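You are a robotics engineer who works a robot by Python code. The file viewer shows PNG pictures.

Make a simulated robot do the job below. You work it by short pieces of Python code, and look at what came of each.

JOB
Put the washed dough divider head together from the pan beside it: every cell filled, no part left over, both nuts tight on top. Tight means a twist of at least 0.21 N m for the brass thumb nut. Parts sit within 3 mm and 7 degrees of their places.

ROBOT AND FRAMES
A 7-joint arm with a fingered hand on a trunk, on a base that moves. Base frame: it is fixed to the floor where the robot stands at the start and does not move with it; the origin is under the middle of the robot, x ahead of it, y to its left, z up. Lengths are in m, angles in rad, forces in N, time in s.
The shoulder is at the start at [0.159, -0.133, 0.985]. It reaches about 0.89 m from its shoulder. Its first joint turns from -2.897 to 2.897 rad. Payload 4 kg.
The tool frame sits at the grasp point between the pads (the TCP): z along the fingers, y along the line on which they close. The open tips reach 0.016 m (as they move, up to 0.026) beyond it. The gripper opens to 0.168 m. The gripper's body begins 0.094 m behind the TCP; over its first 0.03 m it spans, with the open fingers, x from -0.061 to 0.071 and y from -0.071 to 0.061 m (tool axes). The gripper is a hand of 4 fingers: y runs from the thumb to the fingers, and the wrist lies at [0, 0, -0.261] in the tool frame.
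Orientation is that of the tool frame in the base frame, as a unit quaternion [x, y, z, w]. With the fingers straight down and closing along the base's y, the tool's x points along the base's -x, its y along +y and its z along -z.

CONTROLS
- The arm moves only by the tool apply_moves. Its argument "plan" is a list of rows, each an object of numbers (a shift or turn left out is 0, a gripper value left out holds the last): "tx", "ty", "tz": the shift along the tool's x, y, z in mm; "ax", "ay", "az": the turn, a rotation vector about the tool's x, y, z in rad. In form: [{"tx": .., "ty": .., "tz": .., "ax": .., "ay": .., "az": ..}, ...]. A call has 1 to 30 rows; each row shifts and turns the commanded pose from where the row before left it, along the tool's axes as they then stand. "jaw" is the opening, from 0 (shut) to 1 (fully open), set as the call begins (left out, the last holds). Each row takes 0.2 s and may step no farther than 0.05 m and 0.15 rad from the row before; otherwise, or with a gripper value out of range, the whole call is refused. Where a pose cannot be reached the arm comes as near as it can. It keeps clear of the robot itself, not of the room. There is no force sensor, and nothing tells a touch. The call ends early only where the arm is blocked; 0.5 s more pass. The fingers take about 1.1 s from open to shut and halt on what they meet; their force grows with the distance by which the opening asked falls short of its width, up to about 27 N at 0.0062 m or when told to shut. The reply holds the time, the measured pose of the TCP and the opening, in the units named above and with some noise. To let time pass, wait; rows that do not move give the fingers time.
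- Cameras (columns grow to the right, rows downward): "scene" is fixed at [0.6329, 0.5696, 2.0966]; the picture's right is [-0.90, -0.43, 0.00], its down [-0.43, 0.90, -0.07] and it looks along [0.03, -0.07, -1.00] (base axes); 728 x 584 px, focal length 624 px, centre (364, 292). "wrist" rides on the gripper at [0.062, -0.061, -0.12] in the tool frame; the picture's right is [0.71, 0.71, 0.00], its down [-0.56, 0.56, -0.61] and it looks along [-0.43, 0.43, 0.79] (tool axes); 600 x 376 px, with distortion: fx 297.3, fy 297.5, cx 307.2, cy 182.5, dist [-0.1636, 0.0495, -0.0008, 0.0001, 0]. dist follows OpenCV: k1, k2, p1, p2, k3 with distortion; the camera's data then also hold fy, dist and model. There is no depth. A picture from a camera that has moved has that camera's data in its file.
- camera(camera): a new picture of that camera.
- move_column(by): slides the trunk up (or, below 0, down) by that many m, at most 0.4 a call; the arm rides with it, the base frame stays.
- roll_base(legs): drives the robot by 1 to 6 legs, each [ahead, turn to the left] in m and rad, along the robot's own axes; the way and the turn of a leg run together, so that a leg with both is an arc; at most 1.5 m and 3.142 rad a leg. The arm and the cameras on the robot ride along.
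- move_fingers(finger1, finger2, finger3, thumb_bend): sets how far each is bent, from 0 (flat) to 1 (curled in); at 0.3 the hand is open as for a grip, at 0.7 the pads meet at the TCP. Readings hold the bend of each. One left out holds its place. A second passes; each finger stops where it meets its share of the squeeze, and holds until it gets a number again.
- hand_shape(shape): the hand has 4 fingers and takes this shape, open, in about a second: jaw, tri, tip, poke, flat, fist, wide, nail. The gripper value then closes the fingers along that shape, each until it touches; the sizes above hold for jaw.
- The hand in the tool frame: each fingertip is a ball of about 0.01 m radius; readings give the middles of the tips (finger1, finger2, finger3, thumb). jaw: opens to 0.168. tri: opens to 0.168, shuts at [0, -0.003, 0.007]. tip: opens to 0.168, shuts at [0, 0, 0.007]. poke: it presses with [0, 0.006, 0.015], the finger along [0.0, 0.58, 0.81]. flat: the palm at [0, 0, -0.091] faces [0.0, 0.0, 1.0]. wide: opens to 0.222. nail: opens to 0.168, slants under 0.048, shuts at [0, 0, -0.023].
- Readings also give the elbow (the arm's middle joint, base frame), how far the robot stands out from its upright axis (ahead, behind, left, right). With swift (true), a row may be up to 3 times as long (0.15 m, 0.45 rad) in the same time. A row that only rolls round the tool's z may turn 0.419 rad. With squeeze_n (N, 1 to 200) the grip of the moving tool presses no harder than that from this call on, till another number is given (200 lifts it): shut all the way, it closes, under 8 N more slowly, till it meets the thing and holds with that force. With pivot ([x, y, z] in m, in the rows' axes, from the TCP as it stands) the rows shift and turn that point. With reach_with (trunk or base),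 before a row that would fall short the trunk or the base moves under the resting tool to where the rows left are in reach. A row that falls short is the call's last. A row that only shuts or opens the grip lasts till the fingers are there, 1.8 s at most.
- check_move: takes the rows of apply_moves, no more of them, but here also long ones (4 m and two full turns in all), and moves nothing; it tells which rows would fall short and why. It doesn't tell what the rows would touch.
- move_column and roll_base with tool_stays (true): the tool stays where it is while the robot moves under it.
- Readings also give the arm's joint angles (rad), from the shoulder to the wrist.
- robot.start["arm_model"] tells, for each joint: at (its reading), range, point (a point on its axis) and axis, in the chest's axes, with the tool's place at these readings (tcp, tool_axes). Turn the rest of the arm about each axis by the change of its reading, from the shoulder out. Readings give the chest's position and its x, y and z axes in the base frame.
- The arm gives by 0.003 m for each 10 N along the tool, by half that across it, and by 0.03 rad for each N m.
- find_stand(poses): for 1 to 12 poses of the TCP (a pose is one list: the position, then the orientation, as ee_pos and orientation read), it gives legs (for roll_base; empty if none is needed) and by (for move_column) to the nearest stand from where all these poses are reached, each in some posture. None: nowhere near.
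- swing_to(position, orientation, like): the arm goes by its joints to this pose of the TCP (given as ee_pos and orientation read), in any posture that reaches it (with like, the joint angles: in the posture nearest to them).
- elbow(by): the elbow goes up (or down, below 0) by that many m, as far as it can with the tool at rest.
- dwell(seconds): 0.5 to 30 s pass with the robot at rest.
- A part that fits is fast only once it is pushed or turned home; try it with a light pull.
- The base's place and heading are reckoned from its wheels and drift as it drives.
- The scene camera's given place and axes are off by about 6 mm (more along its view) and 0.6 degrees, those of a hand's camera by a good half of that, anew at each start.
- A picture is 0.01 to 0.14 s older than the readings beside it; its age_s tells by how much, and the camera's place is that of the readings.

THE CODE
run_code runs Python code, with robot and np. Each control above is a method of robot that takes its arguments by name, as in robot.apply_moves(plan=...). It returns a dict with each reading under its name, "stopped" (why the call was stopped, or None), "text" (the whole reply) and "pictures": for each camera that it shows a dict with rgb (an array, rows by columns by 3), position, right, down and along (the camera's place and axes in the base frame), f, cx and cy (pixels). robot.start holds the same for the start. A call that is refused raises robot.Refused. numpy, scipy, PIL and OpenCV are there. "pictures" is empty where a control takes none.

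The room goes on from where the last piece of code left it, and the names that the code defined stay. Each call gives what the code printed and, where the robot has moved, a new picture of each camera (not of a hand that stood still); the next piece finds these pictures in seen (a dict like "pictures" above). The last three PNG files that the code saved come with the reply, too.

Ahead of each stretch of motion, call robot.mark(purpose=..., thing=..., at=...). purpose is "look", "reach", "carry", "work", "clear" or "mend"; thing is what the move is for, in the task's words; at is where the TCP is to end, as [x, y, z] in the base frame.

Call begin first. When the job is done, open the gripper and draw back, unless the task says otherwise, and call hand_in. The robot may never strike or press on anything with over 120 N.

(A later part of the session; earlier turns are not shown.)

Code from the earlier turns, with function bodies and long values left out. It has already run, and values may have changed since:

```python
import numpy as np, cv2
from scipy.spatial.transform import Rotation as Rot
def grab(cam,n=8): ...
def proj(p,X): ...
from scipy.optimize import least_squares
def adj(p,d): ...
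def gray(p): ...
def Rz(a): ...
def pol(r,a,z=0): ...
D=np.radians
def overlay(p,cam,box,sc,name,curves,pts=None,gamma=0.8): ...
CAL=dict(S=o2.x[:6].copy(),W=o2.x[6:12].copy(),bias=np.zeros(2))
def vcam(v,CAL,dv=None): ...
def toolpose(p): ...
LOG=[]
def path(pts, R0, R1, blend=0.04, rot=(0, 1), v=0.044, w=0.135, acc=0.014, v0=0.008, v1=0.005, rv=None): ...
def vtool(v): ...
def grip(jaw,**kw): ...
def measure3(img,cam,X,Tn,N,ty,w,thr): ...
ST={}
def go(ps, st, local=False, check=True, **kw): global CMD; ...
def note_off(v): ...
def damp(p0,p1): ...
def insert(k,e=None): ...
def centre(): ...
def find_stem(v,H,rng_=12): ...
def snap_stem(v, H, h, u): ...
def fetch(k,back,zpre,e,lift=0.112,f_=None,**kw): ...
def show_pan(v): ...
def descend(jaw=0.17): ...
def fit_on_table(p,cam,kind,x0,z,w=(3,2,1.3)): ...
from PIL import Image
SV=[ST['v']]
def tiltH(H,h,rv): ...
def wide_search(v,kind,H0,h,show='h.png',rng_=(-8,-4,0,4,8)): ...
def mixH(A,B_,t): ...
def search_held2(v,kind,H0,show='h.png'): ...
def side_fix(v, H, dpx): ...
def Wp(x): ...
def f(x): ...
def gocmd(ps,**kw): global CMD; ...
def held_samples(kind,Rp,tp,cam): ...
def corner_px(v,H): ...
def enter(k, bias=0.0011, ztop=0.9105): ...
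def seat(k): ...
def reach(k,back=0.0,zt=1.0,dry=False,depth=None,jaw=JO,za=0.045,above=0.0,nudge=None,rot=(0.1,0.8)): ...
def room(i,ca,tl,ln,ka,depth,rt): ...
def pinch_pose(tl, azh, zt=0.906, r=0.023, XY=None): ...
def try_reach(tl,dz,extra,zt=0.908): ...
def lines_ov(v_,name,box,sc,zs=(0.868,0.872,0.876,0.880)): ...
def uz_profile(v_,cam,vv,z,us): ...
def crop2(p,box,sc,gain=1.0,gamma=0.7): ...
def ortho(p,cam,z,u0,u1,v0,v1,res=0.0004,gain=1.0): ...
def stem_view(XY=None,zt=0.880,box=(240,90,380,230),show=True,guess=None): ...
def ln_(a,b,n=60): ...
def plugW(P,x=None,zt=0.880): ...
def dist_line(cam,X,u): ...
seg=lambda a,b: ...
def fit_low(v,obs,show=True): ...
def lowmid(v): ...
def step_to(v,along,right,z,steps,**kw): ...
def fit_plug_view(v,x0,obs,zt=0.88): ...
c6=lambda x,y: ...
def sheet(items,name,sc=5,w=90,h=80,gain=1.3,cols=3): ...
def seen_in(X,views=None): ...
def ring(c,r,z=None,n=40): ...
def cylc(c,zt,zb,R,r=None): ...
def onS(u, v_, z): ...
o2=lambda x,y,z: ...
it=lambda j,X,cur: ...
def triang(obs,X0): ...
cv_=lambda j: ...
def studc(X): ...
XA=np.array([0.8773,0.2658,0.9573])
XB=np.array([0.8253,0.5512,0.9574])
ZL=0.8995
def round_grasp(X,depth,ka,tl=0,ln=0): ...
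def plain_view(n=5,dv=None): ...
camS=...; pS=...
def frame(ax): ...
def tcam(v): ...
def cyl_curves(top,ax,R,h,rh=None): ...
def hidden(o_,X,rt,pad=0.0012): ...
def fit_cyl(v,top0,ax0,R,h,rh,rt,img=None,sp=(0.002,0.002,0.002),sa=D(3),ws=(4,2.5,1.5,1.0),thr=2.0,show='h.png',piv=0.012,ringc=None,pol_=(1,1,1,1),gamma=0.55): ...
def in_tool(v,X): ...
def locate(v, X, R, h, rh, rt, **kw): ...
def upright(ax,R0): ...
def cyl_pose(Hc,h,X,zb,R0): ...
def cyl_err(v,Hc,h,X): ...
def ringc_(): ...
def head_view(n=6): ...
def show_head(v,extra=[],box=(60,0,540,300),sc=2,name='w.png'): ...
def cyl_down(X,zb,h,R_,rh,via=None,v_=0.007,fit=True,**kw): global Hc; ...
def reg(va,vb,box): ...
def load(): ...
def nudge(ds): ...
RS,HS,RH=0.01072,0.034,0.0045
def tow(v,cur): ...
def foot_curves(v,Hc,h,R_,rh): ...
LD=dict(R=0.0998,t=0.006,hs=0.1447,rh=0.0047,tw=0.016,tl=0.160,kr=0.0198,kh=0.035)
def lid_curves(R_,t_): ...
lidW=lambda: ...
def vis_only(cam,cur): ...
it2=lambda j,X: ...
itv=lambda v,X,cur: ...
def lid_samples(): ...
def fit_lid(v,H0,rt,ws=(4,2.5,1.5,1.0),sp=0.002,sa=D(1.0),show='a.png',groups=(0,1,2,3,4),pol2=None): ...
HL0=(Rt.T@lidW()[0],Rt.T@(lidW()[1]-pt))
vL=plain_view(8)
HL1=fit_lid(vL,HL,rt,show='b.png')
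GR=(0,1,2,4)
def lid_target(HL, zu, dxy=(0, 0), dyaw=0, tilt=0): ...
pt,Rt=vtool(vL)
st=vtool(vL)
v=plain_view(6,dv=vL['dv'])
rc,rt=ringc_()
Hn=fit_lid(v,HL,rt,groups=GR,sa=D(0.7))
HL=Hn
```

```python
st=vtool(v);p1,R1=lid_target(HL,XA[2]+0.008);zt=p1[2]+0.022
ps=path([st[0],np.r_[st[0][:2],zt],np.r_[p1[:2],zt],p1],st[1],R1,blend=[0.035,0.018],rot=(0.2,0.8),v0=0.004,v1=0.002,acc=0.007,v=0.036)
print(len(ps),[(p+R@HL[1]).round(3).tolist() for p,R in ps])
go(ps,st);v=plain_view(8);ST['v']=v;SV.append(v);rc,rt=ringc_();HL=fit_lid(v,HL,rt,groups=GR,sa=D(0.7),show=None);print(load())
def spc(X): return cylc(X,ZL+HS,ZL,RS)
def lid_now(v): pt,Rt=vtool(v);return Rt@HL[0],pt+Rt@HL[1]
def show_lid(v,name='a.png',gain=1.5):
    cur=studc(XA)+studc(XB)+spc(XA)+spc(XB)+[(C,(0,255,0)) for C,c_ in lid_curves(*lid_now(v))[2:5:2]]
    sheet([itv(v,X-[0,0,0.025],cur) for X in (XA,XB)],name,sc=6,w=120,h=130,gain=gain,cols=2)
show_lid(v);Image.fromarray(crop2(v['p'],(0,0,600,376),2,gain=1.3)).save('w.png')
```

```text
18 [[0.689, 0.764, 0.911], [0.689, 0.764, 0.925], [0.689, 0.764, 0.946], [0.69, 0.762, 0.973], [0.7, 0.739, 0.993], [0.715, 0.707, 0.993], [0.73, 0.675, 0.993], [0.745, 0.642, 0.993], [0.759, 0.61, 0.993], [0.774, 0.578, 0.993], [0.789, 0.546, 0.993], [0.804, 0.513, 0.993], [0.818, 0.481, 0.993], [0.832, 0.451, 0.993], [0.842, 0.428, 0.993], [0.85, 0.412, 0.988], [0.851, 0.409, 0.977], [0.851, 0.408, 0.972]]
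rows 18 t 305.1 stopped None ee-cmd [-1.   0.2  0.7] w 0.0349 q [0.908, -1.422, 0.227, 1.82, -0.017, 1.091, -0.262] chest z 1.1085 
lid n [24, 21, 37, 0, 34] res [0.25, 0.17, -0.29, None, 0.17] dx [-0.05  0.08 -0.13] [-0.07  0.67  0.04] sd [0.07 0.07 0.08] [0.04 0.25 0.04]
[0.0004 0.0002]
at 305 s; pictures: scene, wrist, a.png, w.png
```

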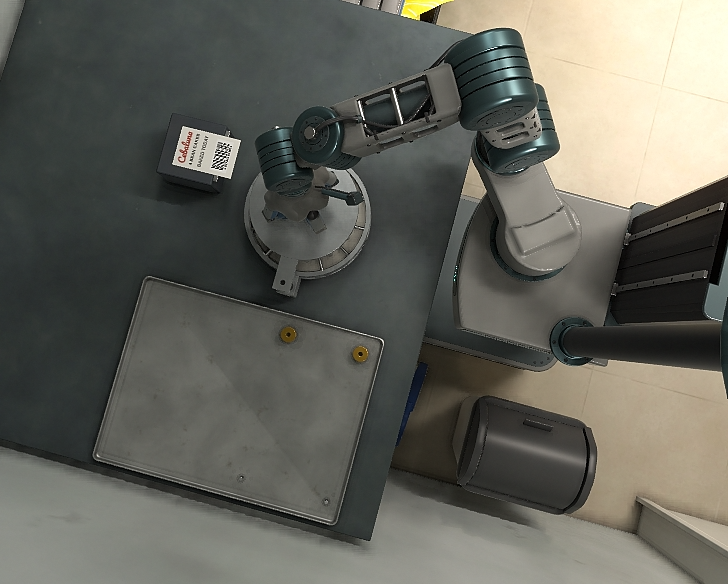

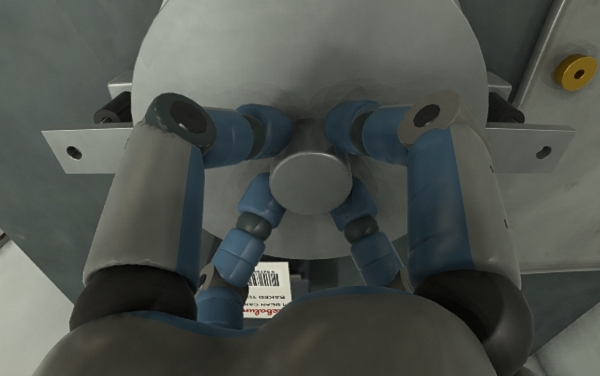

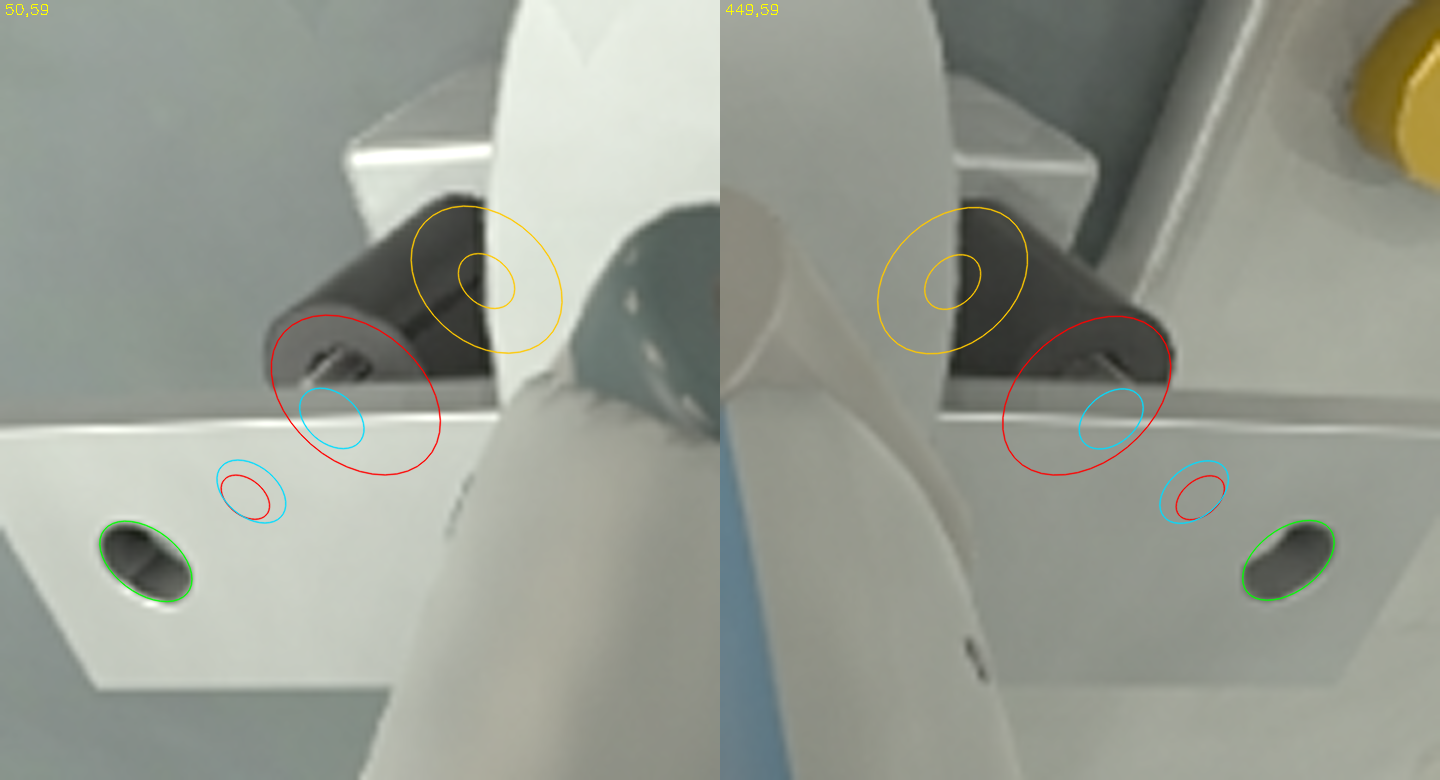

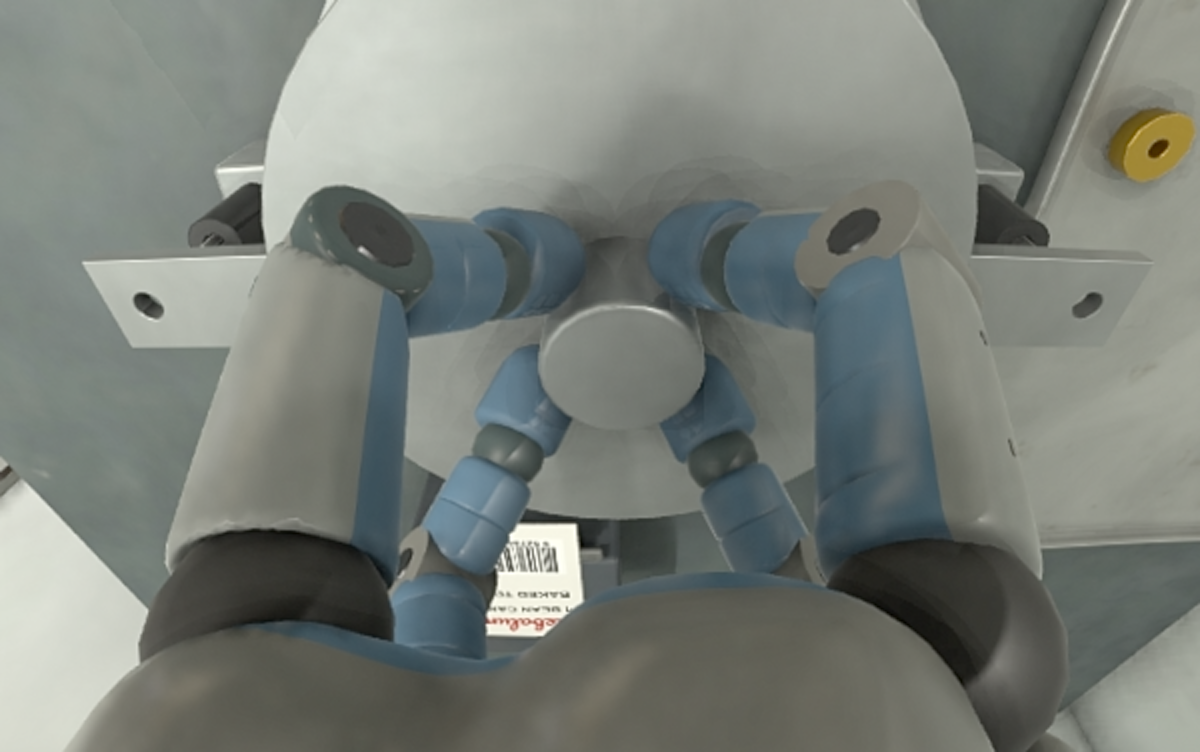

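```python
# lug outline from earlier close views, in the head's frame
def ortho_h(v_,z,c,half=0.03,res=0.00015,gain=1.2):
    xs=np.arange(-half,half,res);Xg,Yg=np.meshgrid(xs,xs[::-1]);Rh=Rz(yawS);X=np.c_[Xg.ravel(),Yg.ravel(),0*Xg.ravel()]@Rh.T+np.r_[c[:2],z]
    cam=v_[1];u=proj(cam,X)-0.5
    a=cv2.remap(np.asarray(v_[0]['rgb'],np.float32),u[:,0].reshape(Xg.shape).astype(np.float32),u[:,1].reshape(Xg.shape).astype(np.float32),cv2.INTER_CUBIC)
    im=(255*np.clip(a*gain/255,0,1)**0.7).astype(np.uint8).copy();n=len(xs)
    for mm in range(-25,26,5):
        k=int(n/2+mm*1e-3/res);im[k,:8]=(255,0,0);im[:8,k]=(255,0,0)
    im[n//2,:]=(255,255,0);im[:,n//2]=(255,255,0);return im
yawS=np.arctan2(*(XB-XA)[1::-1])-np.pi/2
pc=lambda j:(SV[j]['p'],cv_(j))
Image.fromarray(np.vstack([np.hstack([ortho_h(pc(7),ZL,XA),ortho_h(pc(32),ZL,XA),ortho_h((v['p'],vcam(v,CAL)),ZL,XA)]),np.hstack([ortho_h(pc(1),ZL,XB),ortho_h(pc(28),ZL,XB),ortho_h((v['p'],vcam(v,CAL)),ZL,XB)])])).save('b.png')
print([ (j,vtool(SV[j])[0].round(3).tolist()) for j in range(26,len(SV))])
pq=grab('scene',16);camq=adj(pq,CAL['S']);Rl,tl_=lid_now(v)
Image.fromarray(np.hstack([ortho_h((pq,camq),tl_[2],XB,half=0.024,res=0.0001),ortho_h((pS,camS),XB[2],XB,half=0.024,res=0.0001)])).save('s.png');print(tl_)
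```

```text
[(26, [0.821, 0.426, 0.93]), (27, [0.748, 0.919, 0.926]), (28, [0.826, 0.55, 0.994]), (29, [0.826, 0.551, 0.927]), (30, [0.826, 0.55, 0.926]), (31, [0.583, 0.89, 0.923]), (32, [0.875, 0.263, 0.992]), (33, [0.877, 0.266, 0.928]), (34, [0.877, 0.264, 0.927]), (35, [0.687, 0.763, 0.894]), (36, [0.849, 0.405, 0.996])]
Traceback (most recent call last):
  File "code172", line 16, in <module>
    Image.fromarray(np.hstack([ortho_h((pq,camq),tl_[2],XB,half=0.024,res=0.0001),ortho_h((pS,camS),XB[2],XB,half=0.024,res=0.0001)])).save('s.png');print(tl_)
                               ~~~~~~~^^^^^^^^^^^^^^^^^^^^^^^^^^^^^^^^^^^^^^^^^^^
  File "code172", line 9, in ortho_h
    k=int(n/2+mm*1e-3/res);im[k,:8]=(255,0,0);im[:8,k]=(255,0,0)
                           ~~^^^^^^
IndexError: index 490 is out of bounds for axis 0 with size 480
at 305 s; pictures: b.png
```

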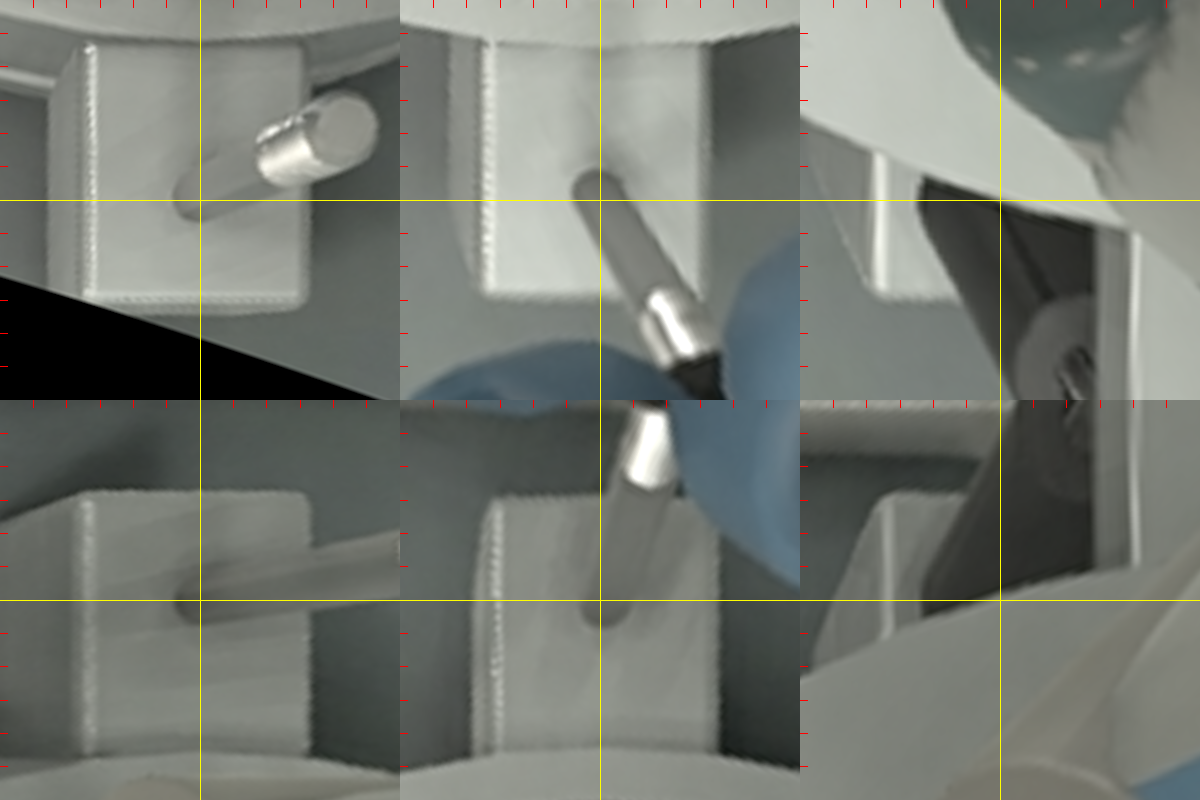

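```python
def lid_hides(v,cam,X):
    Rl,tl_=lid_now(v);o_=(cam['position']-tl_)@Rl;P=(X-tl_)@Rl;bad=np.zeros(len(X),bool)
    for z in (0,-LD['t']):
        t=(z-o_[2])/(P[:,2]-o_[2]);Q=o_+(P-o_)*t[:,None]
        bad|=(t<1)&((np.hypot(Q[:,0],Q[:,1])<LD['R']+0.0015)|((np.abs(Q[:,0])<LD['tw']+0.0012)&(np.abs(Q[:,1])<LD['tl']+0.001)))
    return bad
def align_spacers(v,show='a.png',ws=(3,2,1.2,1.0)):
    img=gray(v['p']);Rh=Rz(yawS)
    for w in ws:
        cam=vcam(v,CAL);L=[]
        for X0,s_ in ((XA,-1),(XB,1)):
            ol=cam['position']-X0;a0=np.arctan2(ol[1],ol[0]);hs=np.arccos(RS/np.hypot(ol[0],ol[1]));c=np.r_[X0[:2],0]
            for z,aa in ((ZL+HS,a0+D(np.linspace(88,272,30))),(ZL,a0+D(np.linspace(-85,85,28)))):
                L.append((pol(RS,aa,z)+c,pol(1+0*aa,aa+D(90)),pol(1+0*aa,aa),np.full(len(aa),1),np.full(len(aa),0.3)))
            for sg in (1,-1):
                z=ZL+np.linspace(0.08,0.92,12)*HS;aa=a0+sg*hs+0*z;L.append((pol(RS,aa,z)+c,np.tile([0,0,1.],(12,1)),pol(1+0*aa,aa),np.full(12,1),np.full(12,0.3)))
            xs=np.linspace(-0.014,-0.006,6);L.append((np.c_[xs,0*xs+s_*0.0158,0*xs]@Rh.T+c+[0,0,ZL],np.tile(Rh[:,0],(6,1)),np.tile(s_*Rh[:,1],(6,1)),np.full(6,2),np.full(6,0.5)))
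        X,Tn,N,ty,sg=[np.concatenate(z) for z in zip(*L)];k=~lid_hides(v,cam,X);X,Tn,N,ty,sg=[z[k] for z in (X,Tn,N,ty,sg)]
        m,n,ok=measure3(img,cam,X,Tn,N,ty,w,3.0);X,m,n,sg=X[ok],m[ok],n[ok],sg[ok]*max(1,w/1.3)
        e_=lambda d:((proj(vcam(v,CAL,d),X)-m)*n).sum(1)
        def f(d): e=e_(d)/sg;return np.r_[np.sign(e)*np.sqrt(np.log1p(e*e))*0.7,d[:3]/0.002,d[3:]/[0.0015,0.0015,0.004]]
        o_=least_squares(f,v['dv'],x_scale=1e-3);v['dv']=o_.x
    sd=np.sqrt(np.diag(np.linalg.inv(o_.jac.T@o_.jac)));print('n',len(m),'mad %.2f'%np.median(np.abs(e_(v['dv']))),'dv',(v['dv']*1e3).round(1),'sd',(sd*1e3).round(2))
    if show:
        cur=studc(XA)+studc(XB)+spc(XA)+spc(XB)+[(C,(0,255,0)) for C,c_ in lid_curves(*lid_now(v))[2:5:2]]
        sheet([itv(v,X-[0,0,0.025],cur) for X in (XA,XB)],show,sc=6,w=120,h=120,gain=1.5,cols=2)
def hole_err(v):
    Rl,tl_=lid_now(v);o=[]
    for X,s_ in ((XA,-1),(XB,1)):
        h_=tl_+Rl@[0,s_*LD['hs'],-LD['t']];e=(h_-X)@Rz(yawS);o.append(e)
    print('hole - stud (across, along, up) mm  A',(o[0]*1e3).round(2),' B',(o[1]*1e3).round(2),' roll deg %.2f'%np.degrees((Rz(yawS).T@Rl)[0,2]));return np.array(o)
def scene_hole(z,X=None,n=16,name='s.png'):
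    X=XB if X is None else X;pq=grab('scene',n);camq=adj(pq,CAL['S']);img=gray(pq);c=X[:2].copy();aa=D(np.arange(0,360,15.))
    for w in (2,1.2,0.8):
        m,n_,ok=measure3(img,camq,pol(LD['rh'],aa,0)+np.r_[c,z],pol(1+0*aa,aa+D(90)),pol(1+0*aa,aa),1,w,2.0)
        o_=least_squares(lambda y:((proj(camq,pol(y[2],aa[ok],0)+np.r_[y[:2],z])-m[ok])*n_[ok]).sum(1),np.r_[c,LD['rh']],loss='soft_l1',f_scale=0.2,x_scale=1e-3);c=o_.x[:2]
    print('scene: hole - stud mm',((c-X[:2])@Rz(yawS)[:2,:2]*1e3).round(2),'r',o_.x[2].round(4),ok.sum())
    Image.fromarray(np.hstack([ortho_h((pq,camq),z,X,half=0.026,res=0.0001),ortho_h((pS,camS),X[2],X,half=0.026,res=0.0001)])).save(name)
align_spacers(v);E=hole_err(v);note_off(v);scene_hole(lid_now(v)[1][2])
```

```text
n 58 mad 0.15 dv [ 1.3  0.4 -0.3 -0.2 -0.5  1.4] sd [0.3  0.5  0.21 1.42 1.43 0.84]
hole - stud (across, along, up) mm  A [-0.37 -0.3   9.76]  B [-0.6  -0.4   9.21]  roll deg 0.79
act-cmd [ 1.8 -1.5  0.7] [-1.3  2.6  0.2]
scene: hole - stud mm [-0.98 -0.76] r 0.0042 24
at 305 s; pictures: a.png, s.png
```

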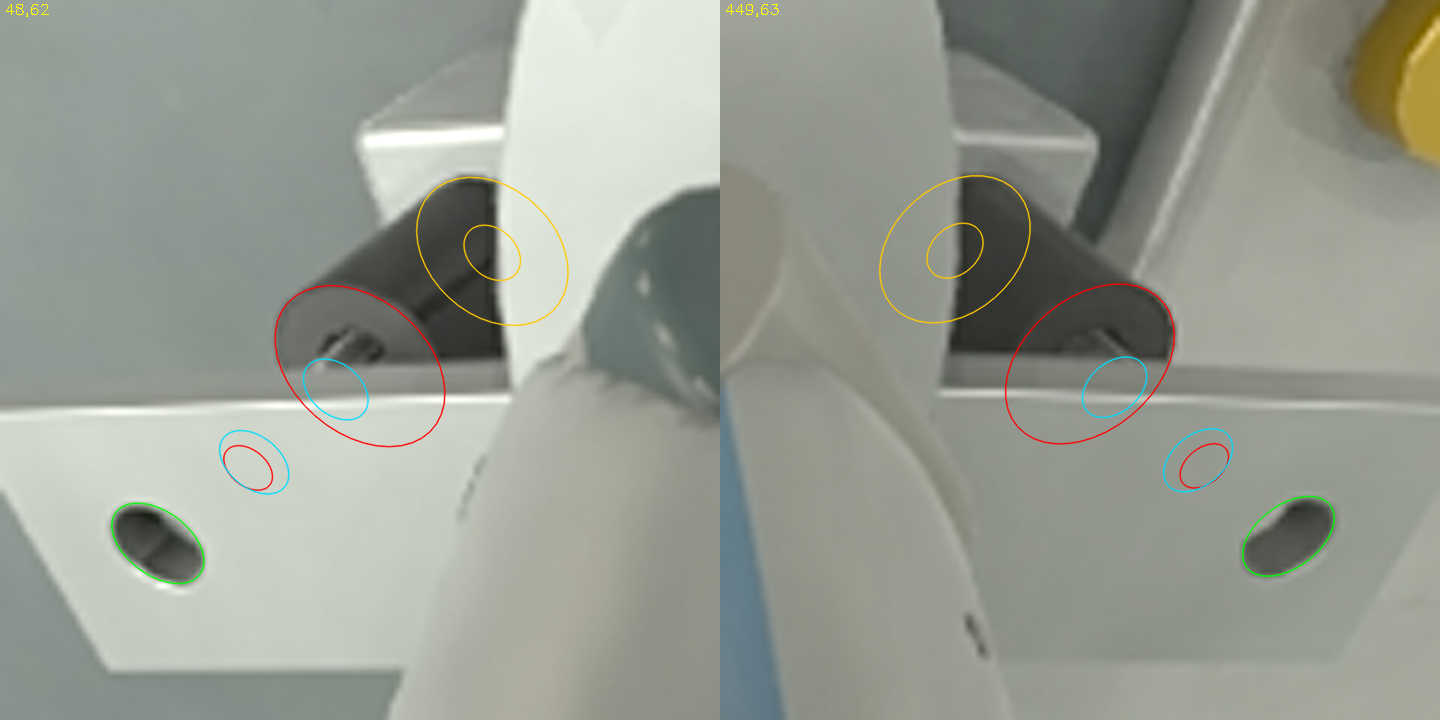

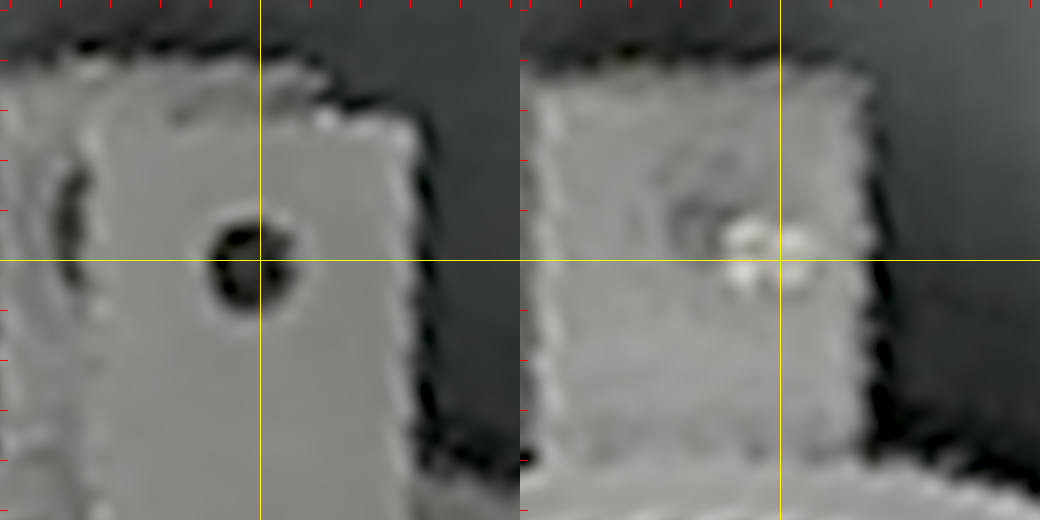

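```python
import inspect
d=Rz(yawS)@np.array([0.6,0.5,0])
robot.mark(purpose='carry',thing='lid',at=[0.8496,0.4056,0.9625])
nudge([(d[0]*0.6,d[1]*0.6,-2.5),(d[0],d[1],-6),(d[0],d[1],-9),(d[0],d[1],-11.5),(d[0],d[1],-13.5)])
print(load())
v=plain_view(6,dv=ST['v']['dv'])
HL2=fit_lid(v,HL,np.array(LOG[-1]['fingertips']),groups=GR,sa=D(0.7),show=None) if 0 else HL
align_spacers(v);hole_err(v);print(LOG[-1]['fingertips'],LOG[-1]['text'])
```

```text
rows 5 t 306.6 stopped None ee-cmd [-0.5  0.2  0.8] w 0.0351 q [0.969, -1.489, 0.29, 1.785, -0.016, 1.063, -0.258] chest z 1.1085 
[0.0005 0.0002]
n 62 mad 0.11 dv [ 0.6  2.4  0.8  0.2 -0.3  0.9] sd [0.28 0.48 0.21 1.42 1.42 0.69]
hole - stud (across, along, up) mm  A [ 0.9   1.13 -3.48]  B [ 1.05  1.03 -4.65]  roll deg 0.93
[[0.0261, 0.0001, 0.0058], [-0.0007, 0.0284, 0.006], [-0.0252, 0.0011, 0.0055], [-0.0003, -0.0228, 0.0049]] time: 306.6
ee_pos: [0.849, 0.4083, 0.9822]
orientation: [0.3, 0.954, 0.004, -0.003]
gripper_width: 0.0351
shape: jaw
bend: [0.62, 0.61, 0.63, 0.62]
fingertips: [[0.0261, 0.0001, 0.0058], [-0.0007, 0.0284, 0.006], [-0.0252, 0.0011, 0.0055], [-0.0003, -0.0228, 0.0049]]
joint angles: [0.969, -1.489, 0.29, 1.785, -0.016, 1.063, -0.258]
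elbow: [0.6448, 0.2346, 1.3488]
joints allow a turn about the tool's z of: [3.316, -2.618]
trunk travel left (down, up): [-0.592, -0.003]
robot x, y, heading: [0.3866, 0.2696, 0.171]
stands out: [0.543, 0.262, 0.267, 0.267]
chest position: [0.3865, 0.2727, 1.1085]
chest axes: [[0.9851, 0.1719, -0.0005], [-0.1719, 0.9851, -0.0001], [0.0005, 0.0002, 1.0]]
at 307 s; pictures: scene, wrist, a.png
```

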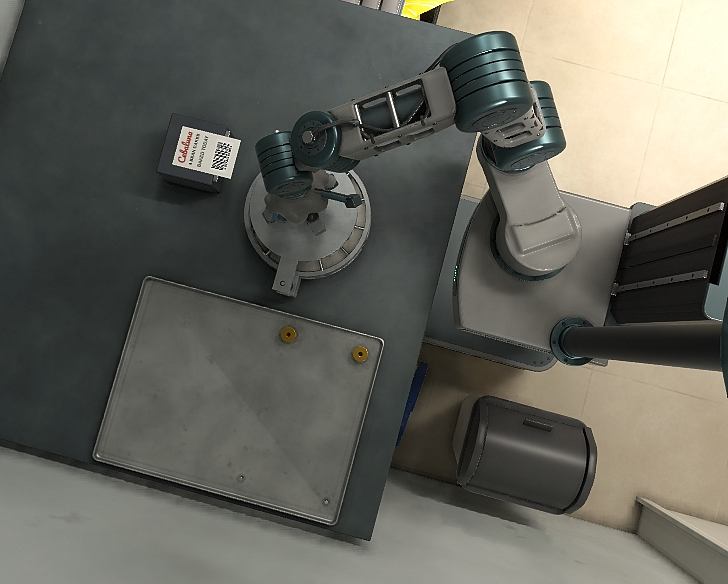

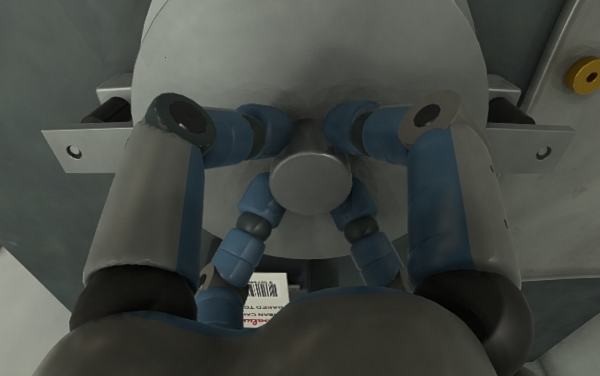

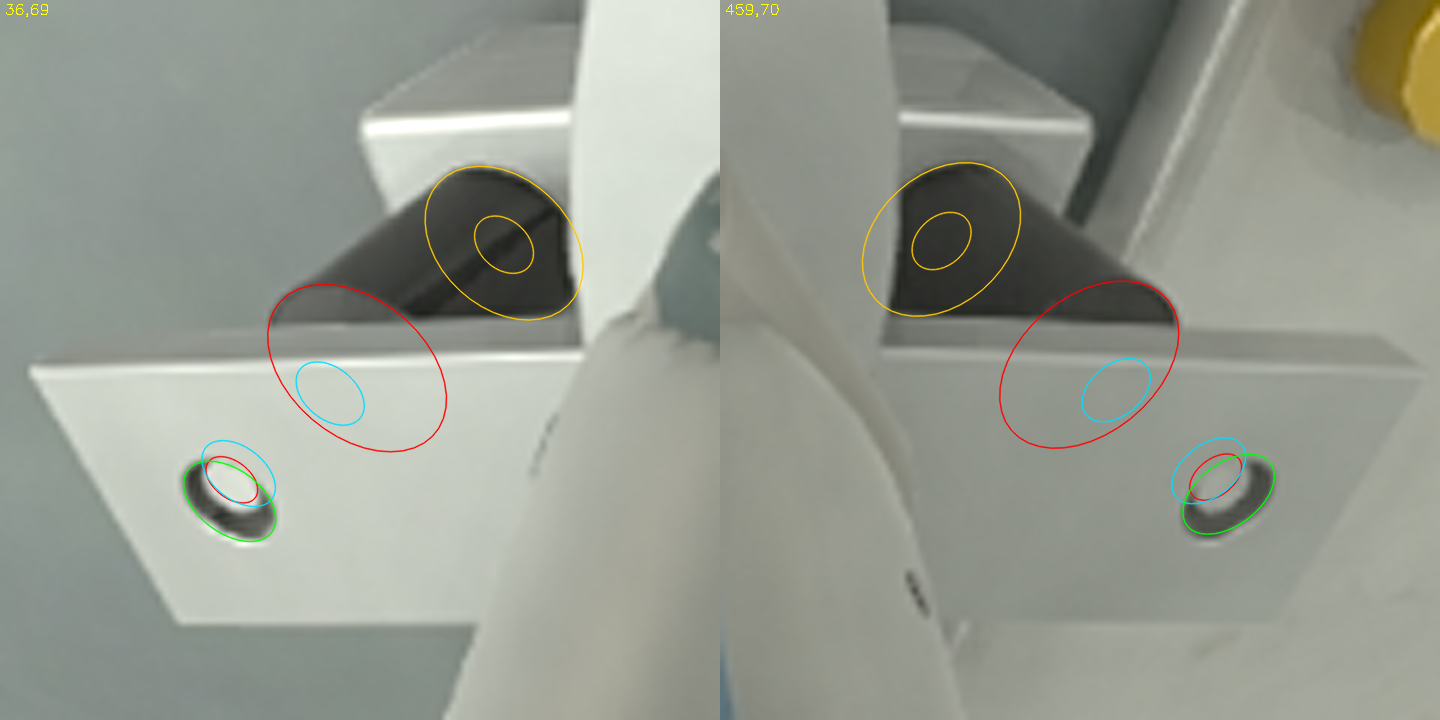

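```python
ST['v']=v
d=Rz(yawS)@np.array([-0.6,-0.6,0])
nudge([(d[0]*0.5,d[1]*0.5,-3),(d[0],d[1],-8),(d[0],d[1],-13),(d[0],d[1],-17),(d[0],d[1],-19.5),(d[0],d[1],-20.3)])
print(load())
v=plain_view(6,dv=ST['v']['dv'])
align_spacers(v);hole_err(v);print(LOG[-1]['fingertips'])
```

```text
rows 6 t 308.3 stopped None ee-cmd [ 0.  -0.7  9.9] w 0.0355 q [0.976, -1.494, 0.302, 1.812, -0.014, 1.016, -0.264] chest z 1.1083 
[-0.0009 -0.0001]
n 68 mad 0.07 dv [ 1.6  1.   0.1  0.2 -0.4  0.2] sd [0.28 0.46 0.16 1.42 1.45 0.68]
hole - stud (across, along, up) mm  A [  0.33  -0.34 -15.85]  B [ -0.2   -0.44 -15.3 ]  roll deg 0.38
[[0.0261, 0.0001, 0.0058], [-0.0007, 0.0284, 0.006], [-0.0252, 0.0011, 0.0055], [-0.0003, -0.0228, 0.0049]]
at 308 s; pictures: scene, wrist, a.png
```

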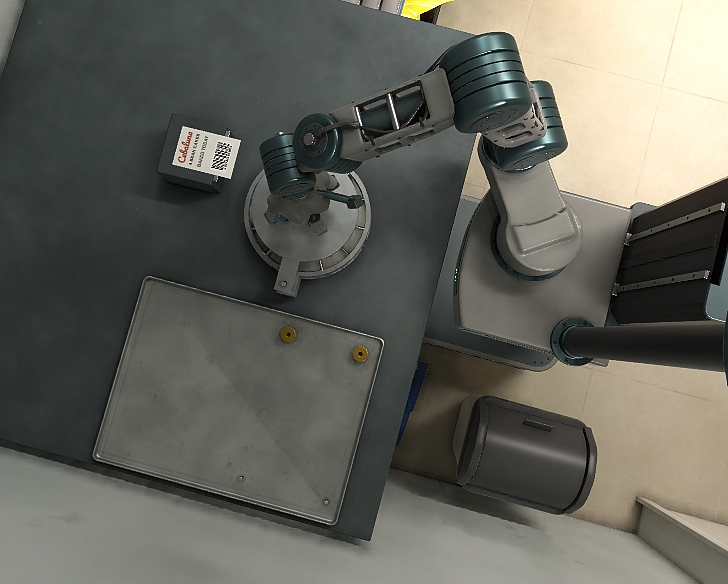

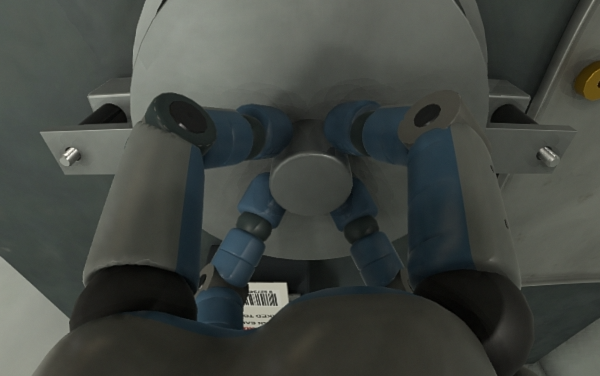

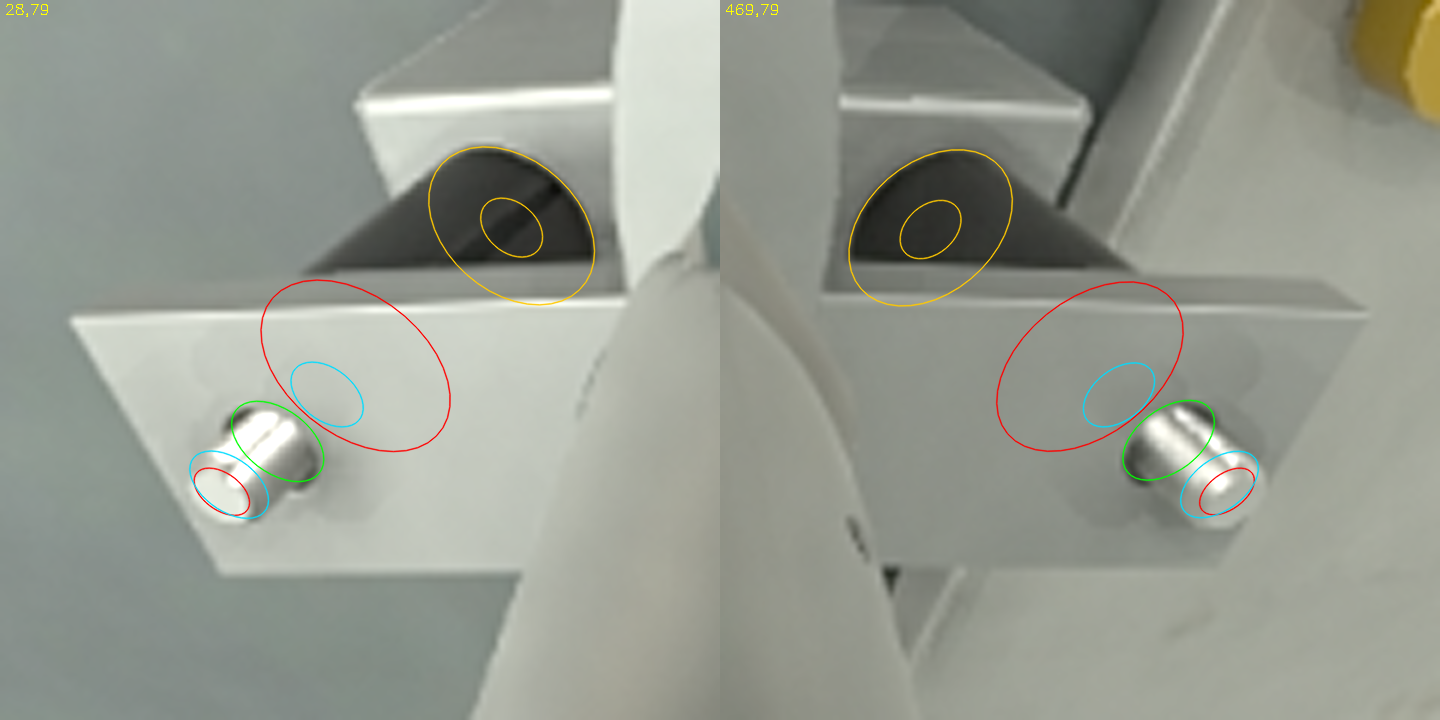

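```python
ST['vstop']=v
print(LOG[-1]['text'])
print(list(ST.keys()),list(SV.keys()) if isinstance(SV,dict) else len(SV))
rt=np.array(LOG[-1]['fingertips'])
HL2=fit_lid(v,HL,rt,groups=GR,sa=D(1.5),show='a.png')
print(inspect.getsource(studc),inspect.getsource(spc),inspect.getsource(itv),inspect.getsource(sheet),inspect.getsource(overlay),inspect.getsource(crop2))
```

```text
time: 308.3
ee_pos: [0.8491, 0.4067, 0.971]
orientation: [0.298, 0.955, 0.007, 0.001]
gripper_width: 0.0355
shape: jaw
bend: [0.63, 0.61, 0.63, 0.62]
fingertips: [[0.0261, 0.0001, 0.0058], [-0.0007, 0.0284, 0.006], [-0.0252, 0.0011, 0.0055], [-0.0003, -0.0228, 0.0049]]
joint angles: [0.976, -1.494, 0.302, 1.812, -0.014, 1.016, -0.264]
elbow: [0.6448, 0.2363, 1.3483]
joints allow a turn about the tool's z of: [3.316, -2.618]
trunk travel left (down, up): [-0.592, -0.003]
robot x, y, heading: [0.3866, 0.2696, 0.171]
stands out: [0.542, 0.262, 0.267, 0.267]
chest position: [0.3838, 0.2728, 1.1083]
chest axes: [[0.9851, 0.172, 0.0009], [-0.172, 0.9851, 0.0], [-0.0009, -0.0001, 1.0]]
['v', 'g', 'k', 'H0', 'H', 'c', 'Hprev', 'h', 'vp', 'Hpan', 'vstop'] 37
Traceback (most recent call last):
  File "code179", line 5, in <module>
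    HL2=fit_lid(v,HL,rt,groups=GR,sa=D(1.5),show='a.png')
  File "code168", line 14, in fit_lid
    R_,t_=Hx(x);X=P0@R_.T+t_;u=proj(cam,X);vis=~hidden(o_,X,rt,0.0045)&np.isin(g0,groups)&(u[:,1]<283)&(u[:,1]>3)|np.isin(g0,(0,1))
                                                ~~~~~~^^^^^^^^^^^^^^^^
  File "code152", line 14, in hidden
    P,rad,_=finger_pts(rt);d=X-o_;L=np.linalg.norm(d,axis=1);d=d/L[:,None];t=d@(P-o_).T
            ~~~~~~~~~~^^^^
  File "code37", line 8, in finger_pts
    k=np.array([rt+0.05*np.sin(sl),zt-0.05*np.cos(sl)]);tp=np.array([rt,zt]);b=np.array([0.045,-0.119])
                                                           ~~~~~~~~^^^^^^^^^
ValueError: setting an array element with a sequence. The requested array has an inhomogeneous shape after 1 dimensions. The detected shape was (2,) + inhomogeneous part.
at 308 s; pictures: none, as the robot has not moved
```

```python
HL2=fit_lid(v,HL,0.0256,groups=GR,sa=D(1.5),show='a.png')
print([ (k if not isinstance(k,dict) else list(k.keys())) for k in (SV.keys() if isinstance(SV,dict) else SV)][:40])
```

```text
lid n [15, 16, 37, 0, 33] res [-0.05, -0.25, -0.12, None, 0.17] dx [ 0.02 -0.08  0.66] [-0.09  0.32  0.01] sd [0.08 0.07 0.11] [0.05 0.29 0.04]
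[['p', 'k', 'mask', 'pan', 'cells', 'dv', 'sig', 'head', 'headok', 'g', 'ob', 'q'], ['p', 'k', 'mask', 'pan', 'cells', 'dv', 'sig', 'head', 'g', 'hq', 'headok', 'ob', 'q'], ['p', 'k', 'mask', 'pan', 'cells', 'dv', 'sig', 'head', 'headok', 'g', 'ob', 'q'], ['p', 'k', 'mask', 'pan', 'cells', 'dv', 'sig', 'head', 'headok', 'g', 'ob', 'q'], ['p', 'k', 'mask', 'pan', 'cells', 'dv', 'sig', 'head', 'g', 'hq', 'headok', 'ob', 'q'], ['p', 'k', 'mask', 'pan', 'cells', 'dv', 'sig', 'head', 'headok', 'g', 'ob', 'q'], ['p', 'k', 'mask', 'pan', 'cells', 'dv', 'sig', 'head', 'headok', 'g', 'ob', 'q'], ['p', 'k', 'mask', 'pan', 'cells', 'dv', 'sig', 'head', 'g', 'hq', 'headok', 'ob', 'q'], ['p', 'k', 'mask', 'pan', 'cells', 'dv', 'sig', 'head', 'g', 'hq', 'headok', 'ob', 'q'], ['p', 'k', 'mask', 'pan', 'cells', 'dv', 'sig', 'head', 'headok', 'g', 'ob', 'q'], ['p', 'k', 'mask', 'pan', 'cells', 'dv', 'sig', 'head', 'headok', 'g', 'ob', 'q'], ['p', 'k', 'mask', 'pan', 'cells', 'dv', 'sig', 'head', 'headok', 'g', 'ob', 'q'], ['p', 'k', 'mask', 'pan', 'cells', 'dv', 'sig', 'head', 'g', 'hq', 'headok', 'ob', 'q'], ['p', 'k', 'mask', 'pan', 'cells', 'dv', 'sig', 'head', 'headok', 'g', 'ob', 'q'], ['p', 'k', 'mask', 'pan', 'cells', 'dv', 'sig', 'head', 'headok', 'g', 'ob'], ['p', 'k', 'mask', 'pan', 'cells', 'dv', 'sig', 'head', 'g', 'hq', 'headok', 'ob', 'q'], ['p', 'k', 'mask', 'pan', 'cells', 'dv', 'sig', 'head', 'headok', 'g', 'ob', 'q'], ['p', 'k', 'mask', 'pan', 'cells', 'dv', 'sig', 'head', 'headok', 'g', 'ob'], ['p', 'k', 'mask', 'pan', 'cells', 'dv', 'sig', 'head', 'g', 'hq', 'headok', 'ob', 'q'], ['p', 'k', 'mask', 'pan', 'cells', 'dv', 'sig', 'head', 'g', 'hq', 'headok', 'ob', 'q'], ['p', 'k', 'mask', 'pan', 'cells', 'dv', 'sig', 'head', 'headok', 'g', 'ob', 'q'], ['p', 'k', 'mask',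 'pan', 'cells', 'dv', 'sig', 'head'], ['p', 'k', 'mask', 'pan', 'cells', 'dv', 'sig', 'head'], ['p', 'k', 'mask', 'pan', 'cells', 'dv', 'sig', 'head', 'headok', 'g', 'ob', 'q'], ['p', 'k', 'mask', 'pan', 'cells', 'dv', 'sig', 'head', 'g', 'hq', 'headok', 'ob', 'q'], ['p', 'k', 'mask', 'pan', 'cells', 'dv', 'sig', 'head', 'g', 'hq', 'headok', 'ob', 'q'], ['p', 'k', 'mask', 'pan', 'cells', 'dv', 'sig', 'head', 'headok', 'g', 'ob', 'q'], ['p', 'k', 'mask', 'pan', 'cells', 'dv', 'sig', 'head'], ['p', 'k', 'mask', 'pan', 'cells', 'dv', 'sig', 'head', 'headok', 'g', 'ob', 'q'], ['p', 'k', 'mask', 'pan', 'cells', 'dv', 'sig', 'head', 'headok', 'g', 'ob', 'q'], ['p', 'k', 'mask', 'pan', 'cells', 'dv', 'sig', 'head', 'headok', 'g', 'ob', 'q'], ['p', 'k', 'mask', 'pan', 'cells', 'dv', 'sig', 'head'], ['p', 'k', 'mask', 'pan', 'cells', 'dv', 'sig', 'head', 'headok', 'g', 'ob', 'q'], ['p', 'k', 'mask', 'pan', 'cells', 'dv', 'sig', 'head', 'headok', 'g', 'ob', 'q'], ['p', 'k', 'mask', 'pan', 'cells', 'dv', 'sig', 'head', 'headok', 'g', 'ob', 'q'], ['p', 'k', 'mask', 'pan', 'cells', 'dv', 'sig', 'head'], ['p', 'k', 'mask', 'pan', 'cells', 'dv', 'sig', 'head']]
at 308 s; pictures: a.png
```

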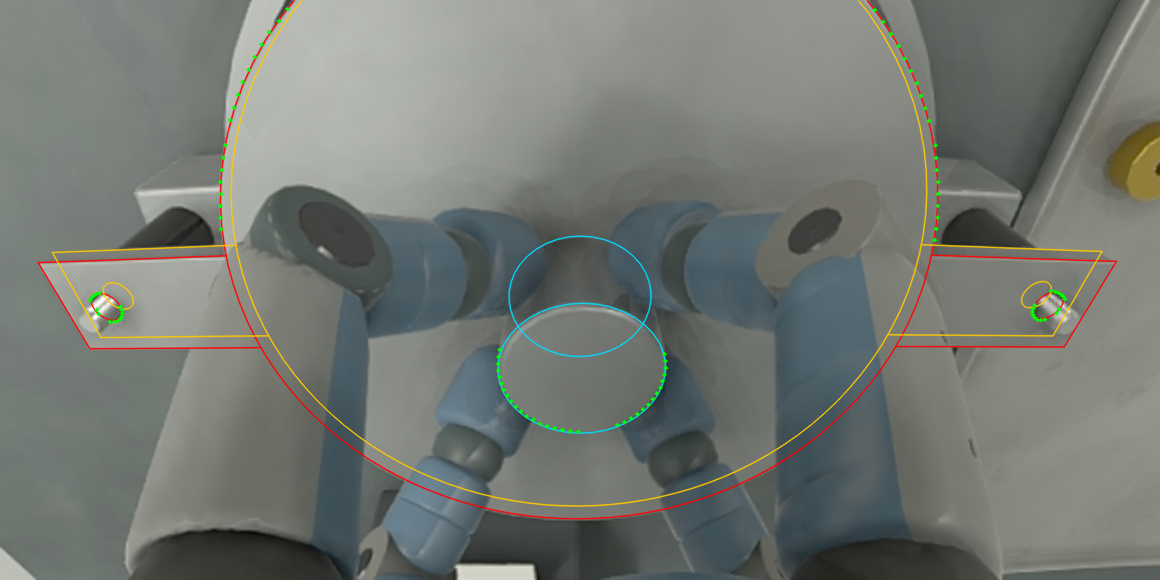

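```python
for i,s in enumerate(SV): print(i,np.round(toolpose(s['p'])[0],3),end='; ')
print()
for k in ('vp','v'): print(k,type(ST[k]), np.round(toolpose(ST[k]['p'])[0],3) if isinstance(ST[k],dict) else '')
gl=[k for k,val in globals().items() if isinstance(val,dict) and 'p' in val and 'dv' in val]
print([(k,np.round(toolpose(globals()[k]['p'])[0],3).tolist()) for k in gl])
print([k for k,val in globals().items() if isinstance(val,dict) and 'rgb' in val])
print(len(LOG))
for i in range(len(LOG)-28,len(LOG)): print(i,LOG[i]['time'],LOG[i]['ee_pos'],list(LOG[i].get('pictures',{}).keys()),LOG[i]['chest axes'][2])
```

```text
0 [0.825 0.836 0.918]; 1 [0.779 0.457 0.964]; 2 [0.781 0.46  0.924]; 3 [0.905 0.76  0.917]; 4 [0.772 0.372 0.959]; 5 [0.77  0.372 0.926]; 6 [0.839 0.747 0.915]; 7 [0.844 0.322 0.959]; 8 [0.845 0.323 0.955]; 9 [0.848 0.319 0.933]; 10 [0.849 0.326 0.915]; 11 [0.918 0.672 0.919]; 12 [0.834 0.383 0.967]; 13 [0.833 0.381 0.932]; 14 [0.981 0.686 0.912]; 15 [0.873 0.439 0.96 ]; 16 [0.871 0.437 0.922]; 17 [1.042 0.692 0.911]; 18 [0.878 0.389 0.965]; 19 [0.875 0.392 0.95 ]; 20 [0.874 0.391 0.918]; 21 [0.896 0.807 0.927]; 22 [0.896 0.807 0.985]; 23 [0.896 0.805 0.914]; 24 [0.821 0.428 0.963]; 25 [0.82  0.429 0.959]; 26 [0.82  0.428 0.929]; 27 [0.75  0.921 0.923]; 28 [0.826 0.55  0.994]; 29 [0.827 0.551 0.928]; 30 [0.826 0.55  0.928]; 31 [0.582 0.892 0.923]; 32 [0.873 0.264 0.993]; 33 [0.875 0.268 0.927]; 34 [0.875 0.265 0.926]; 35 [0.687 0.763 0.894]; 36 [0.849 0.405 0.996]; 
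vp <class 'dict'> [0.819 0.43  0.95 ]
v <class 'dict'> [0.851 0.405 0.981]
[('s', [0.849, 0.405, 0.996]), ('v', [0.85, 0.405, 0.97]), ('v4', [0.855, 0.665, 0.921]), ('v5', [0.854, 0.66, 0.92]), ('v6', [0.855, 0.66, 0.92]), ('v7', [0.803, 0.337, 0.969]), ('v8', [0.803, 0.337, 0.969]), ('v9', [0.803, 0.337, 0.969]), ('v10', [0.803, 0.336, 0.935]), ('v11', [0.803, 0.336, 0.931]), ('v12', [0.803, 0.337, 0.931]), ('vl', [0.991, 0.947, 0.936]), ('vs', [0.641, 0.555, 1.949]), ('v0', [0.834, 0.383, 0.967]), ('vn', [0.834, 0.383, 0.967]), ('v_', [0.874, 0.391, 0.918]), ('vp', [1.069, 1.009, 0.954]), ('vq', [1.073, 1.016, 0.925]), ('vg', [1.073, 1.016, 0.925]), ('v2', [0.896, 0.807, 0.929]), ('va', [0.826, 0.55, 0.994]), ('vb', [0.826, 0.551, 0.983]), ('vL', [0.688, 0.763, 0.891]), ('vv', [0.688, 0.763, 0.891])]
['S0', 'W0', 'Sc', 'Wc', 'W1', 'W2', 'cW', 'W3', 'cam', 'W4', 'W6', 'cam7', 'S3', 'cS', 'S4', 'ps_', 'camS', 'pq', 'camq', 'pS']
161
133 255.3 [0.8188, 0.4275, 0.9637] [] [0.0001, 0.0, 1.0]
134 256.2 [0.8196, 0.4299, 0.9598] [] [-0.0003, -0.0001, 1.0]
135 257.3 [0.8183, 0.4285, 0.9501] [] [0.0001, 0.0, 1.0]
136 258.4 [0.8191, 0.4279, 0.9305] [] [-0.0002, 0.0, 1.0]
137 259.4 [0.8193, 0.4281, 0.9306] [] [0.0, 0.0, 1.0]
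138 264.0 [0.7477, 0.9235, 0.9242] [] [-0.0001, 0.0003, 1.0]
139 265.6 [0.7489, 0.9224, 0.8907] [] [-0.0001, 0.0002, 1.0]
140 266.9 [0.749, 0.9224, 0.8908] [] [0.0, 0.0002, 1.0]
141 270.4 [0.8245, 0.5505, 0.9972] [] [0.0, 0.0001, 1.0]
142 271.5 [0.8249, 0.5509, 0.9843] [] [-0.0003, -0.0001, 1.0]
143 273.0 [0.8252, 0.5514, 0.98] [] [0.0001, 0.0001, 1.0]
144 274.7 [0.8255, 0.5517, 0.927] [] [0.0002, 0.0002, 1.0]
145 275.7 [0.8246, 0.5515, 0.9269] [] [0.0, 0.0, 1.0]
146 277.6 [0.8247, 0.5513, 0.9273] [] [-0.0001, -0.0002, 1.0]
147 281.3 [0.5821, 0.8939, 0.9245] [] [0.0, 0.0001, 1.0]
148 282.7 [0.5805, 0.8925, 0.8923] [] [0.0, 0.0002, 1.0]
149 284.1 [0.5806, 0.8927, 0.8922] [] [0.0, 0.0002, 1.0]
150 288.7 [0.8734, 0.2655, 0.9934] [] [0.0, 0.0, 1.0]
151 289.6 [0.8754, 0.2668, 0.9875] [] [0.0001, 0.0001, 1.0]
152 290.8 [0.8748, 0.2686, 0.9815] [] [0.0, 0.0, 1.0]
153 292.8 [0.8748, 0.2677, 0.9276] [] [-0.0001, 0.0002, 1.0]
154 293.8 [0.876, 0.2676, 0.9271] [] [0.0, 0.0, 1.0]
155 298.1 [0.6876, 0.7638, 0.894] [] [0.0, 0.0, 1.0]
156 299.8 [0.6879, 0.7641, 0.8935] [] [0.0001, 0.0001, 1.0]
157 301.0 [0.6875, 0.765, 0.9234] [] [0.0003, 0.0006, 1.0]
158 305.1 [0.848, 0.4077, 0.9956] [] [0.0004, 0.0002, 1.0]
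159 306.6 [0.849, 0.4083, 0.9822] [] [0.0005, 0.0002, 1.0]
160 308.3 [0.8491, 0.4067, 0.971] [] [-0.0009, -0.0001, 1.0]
at 308 s; pictures: none, as the robot has not moved
```

```python
ims=[crop2(SV[i]['p'],(0,0,600,376),1.5,1.2) for i in (28,30,32,34)]
Image.fromarray(np.vstack([np.hstack(ims[:2]),np.hstack(ims[2:])])).save('a.png')
its=[itv(SV[28],XB-[0,0,0.02],[]),itv(SV[30],XB-[0,0,0.02],[]),itv(SV[32],XA-[0,0,0.02],[]),itv(SV[34],XA-[0,0,0.02],[])]
sheet(its,'b.png',sc=6,w=130,h=110,gain=1.3,cols=2)
```

```text
at 308 s; pictures: a.png, b.png
```

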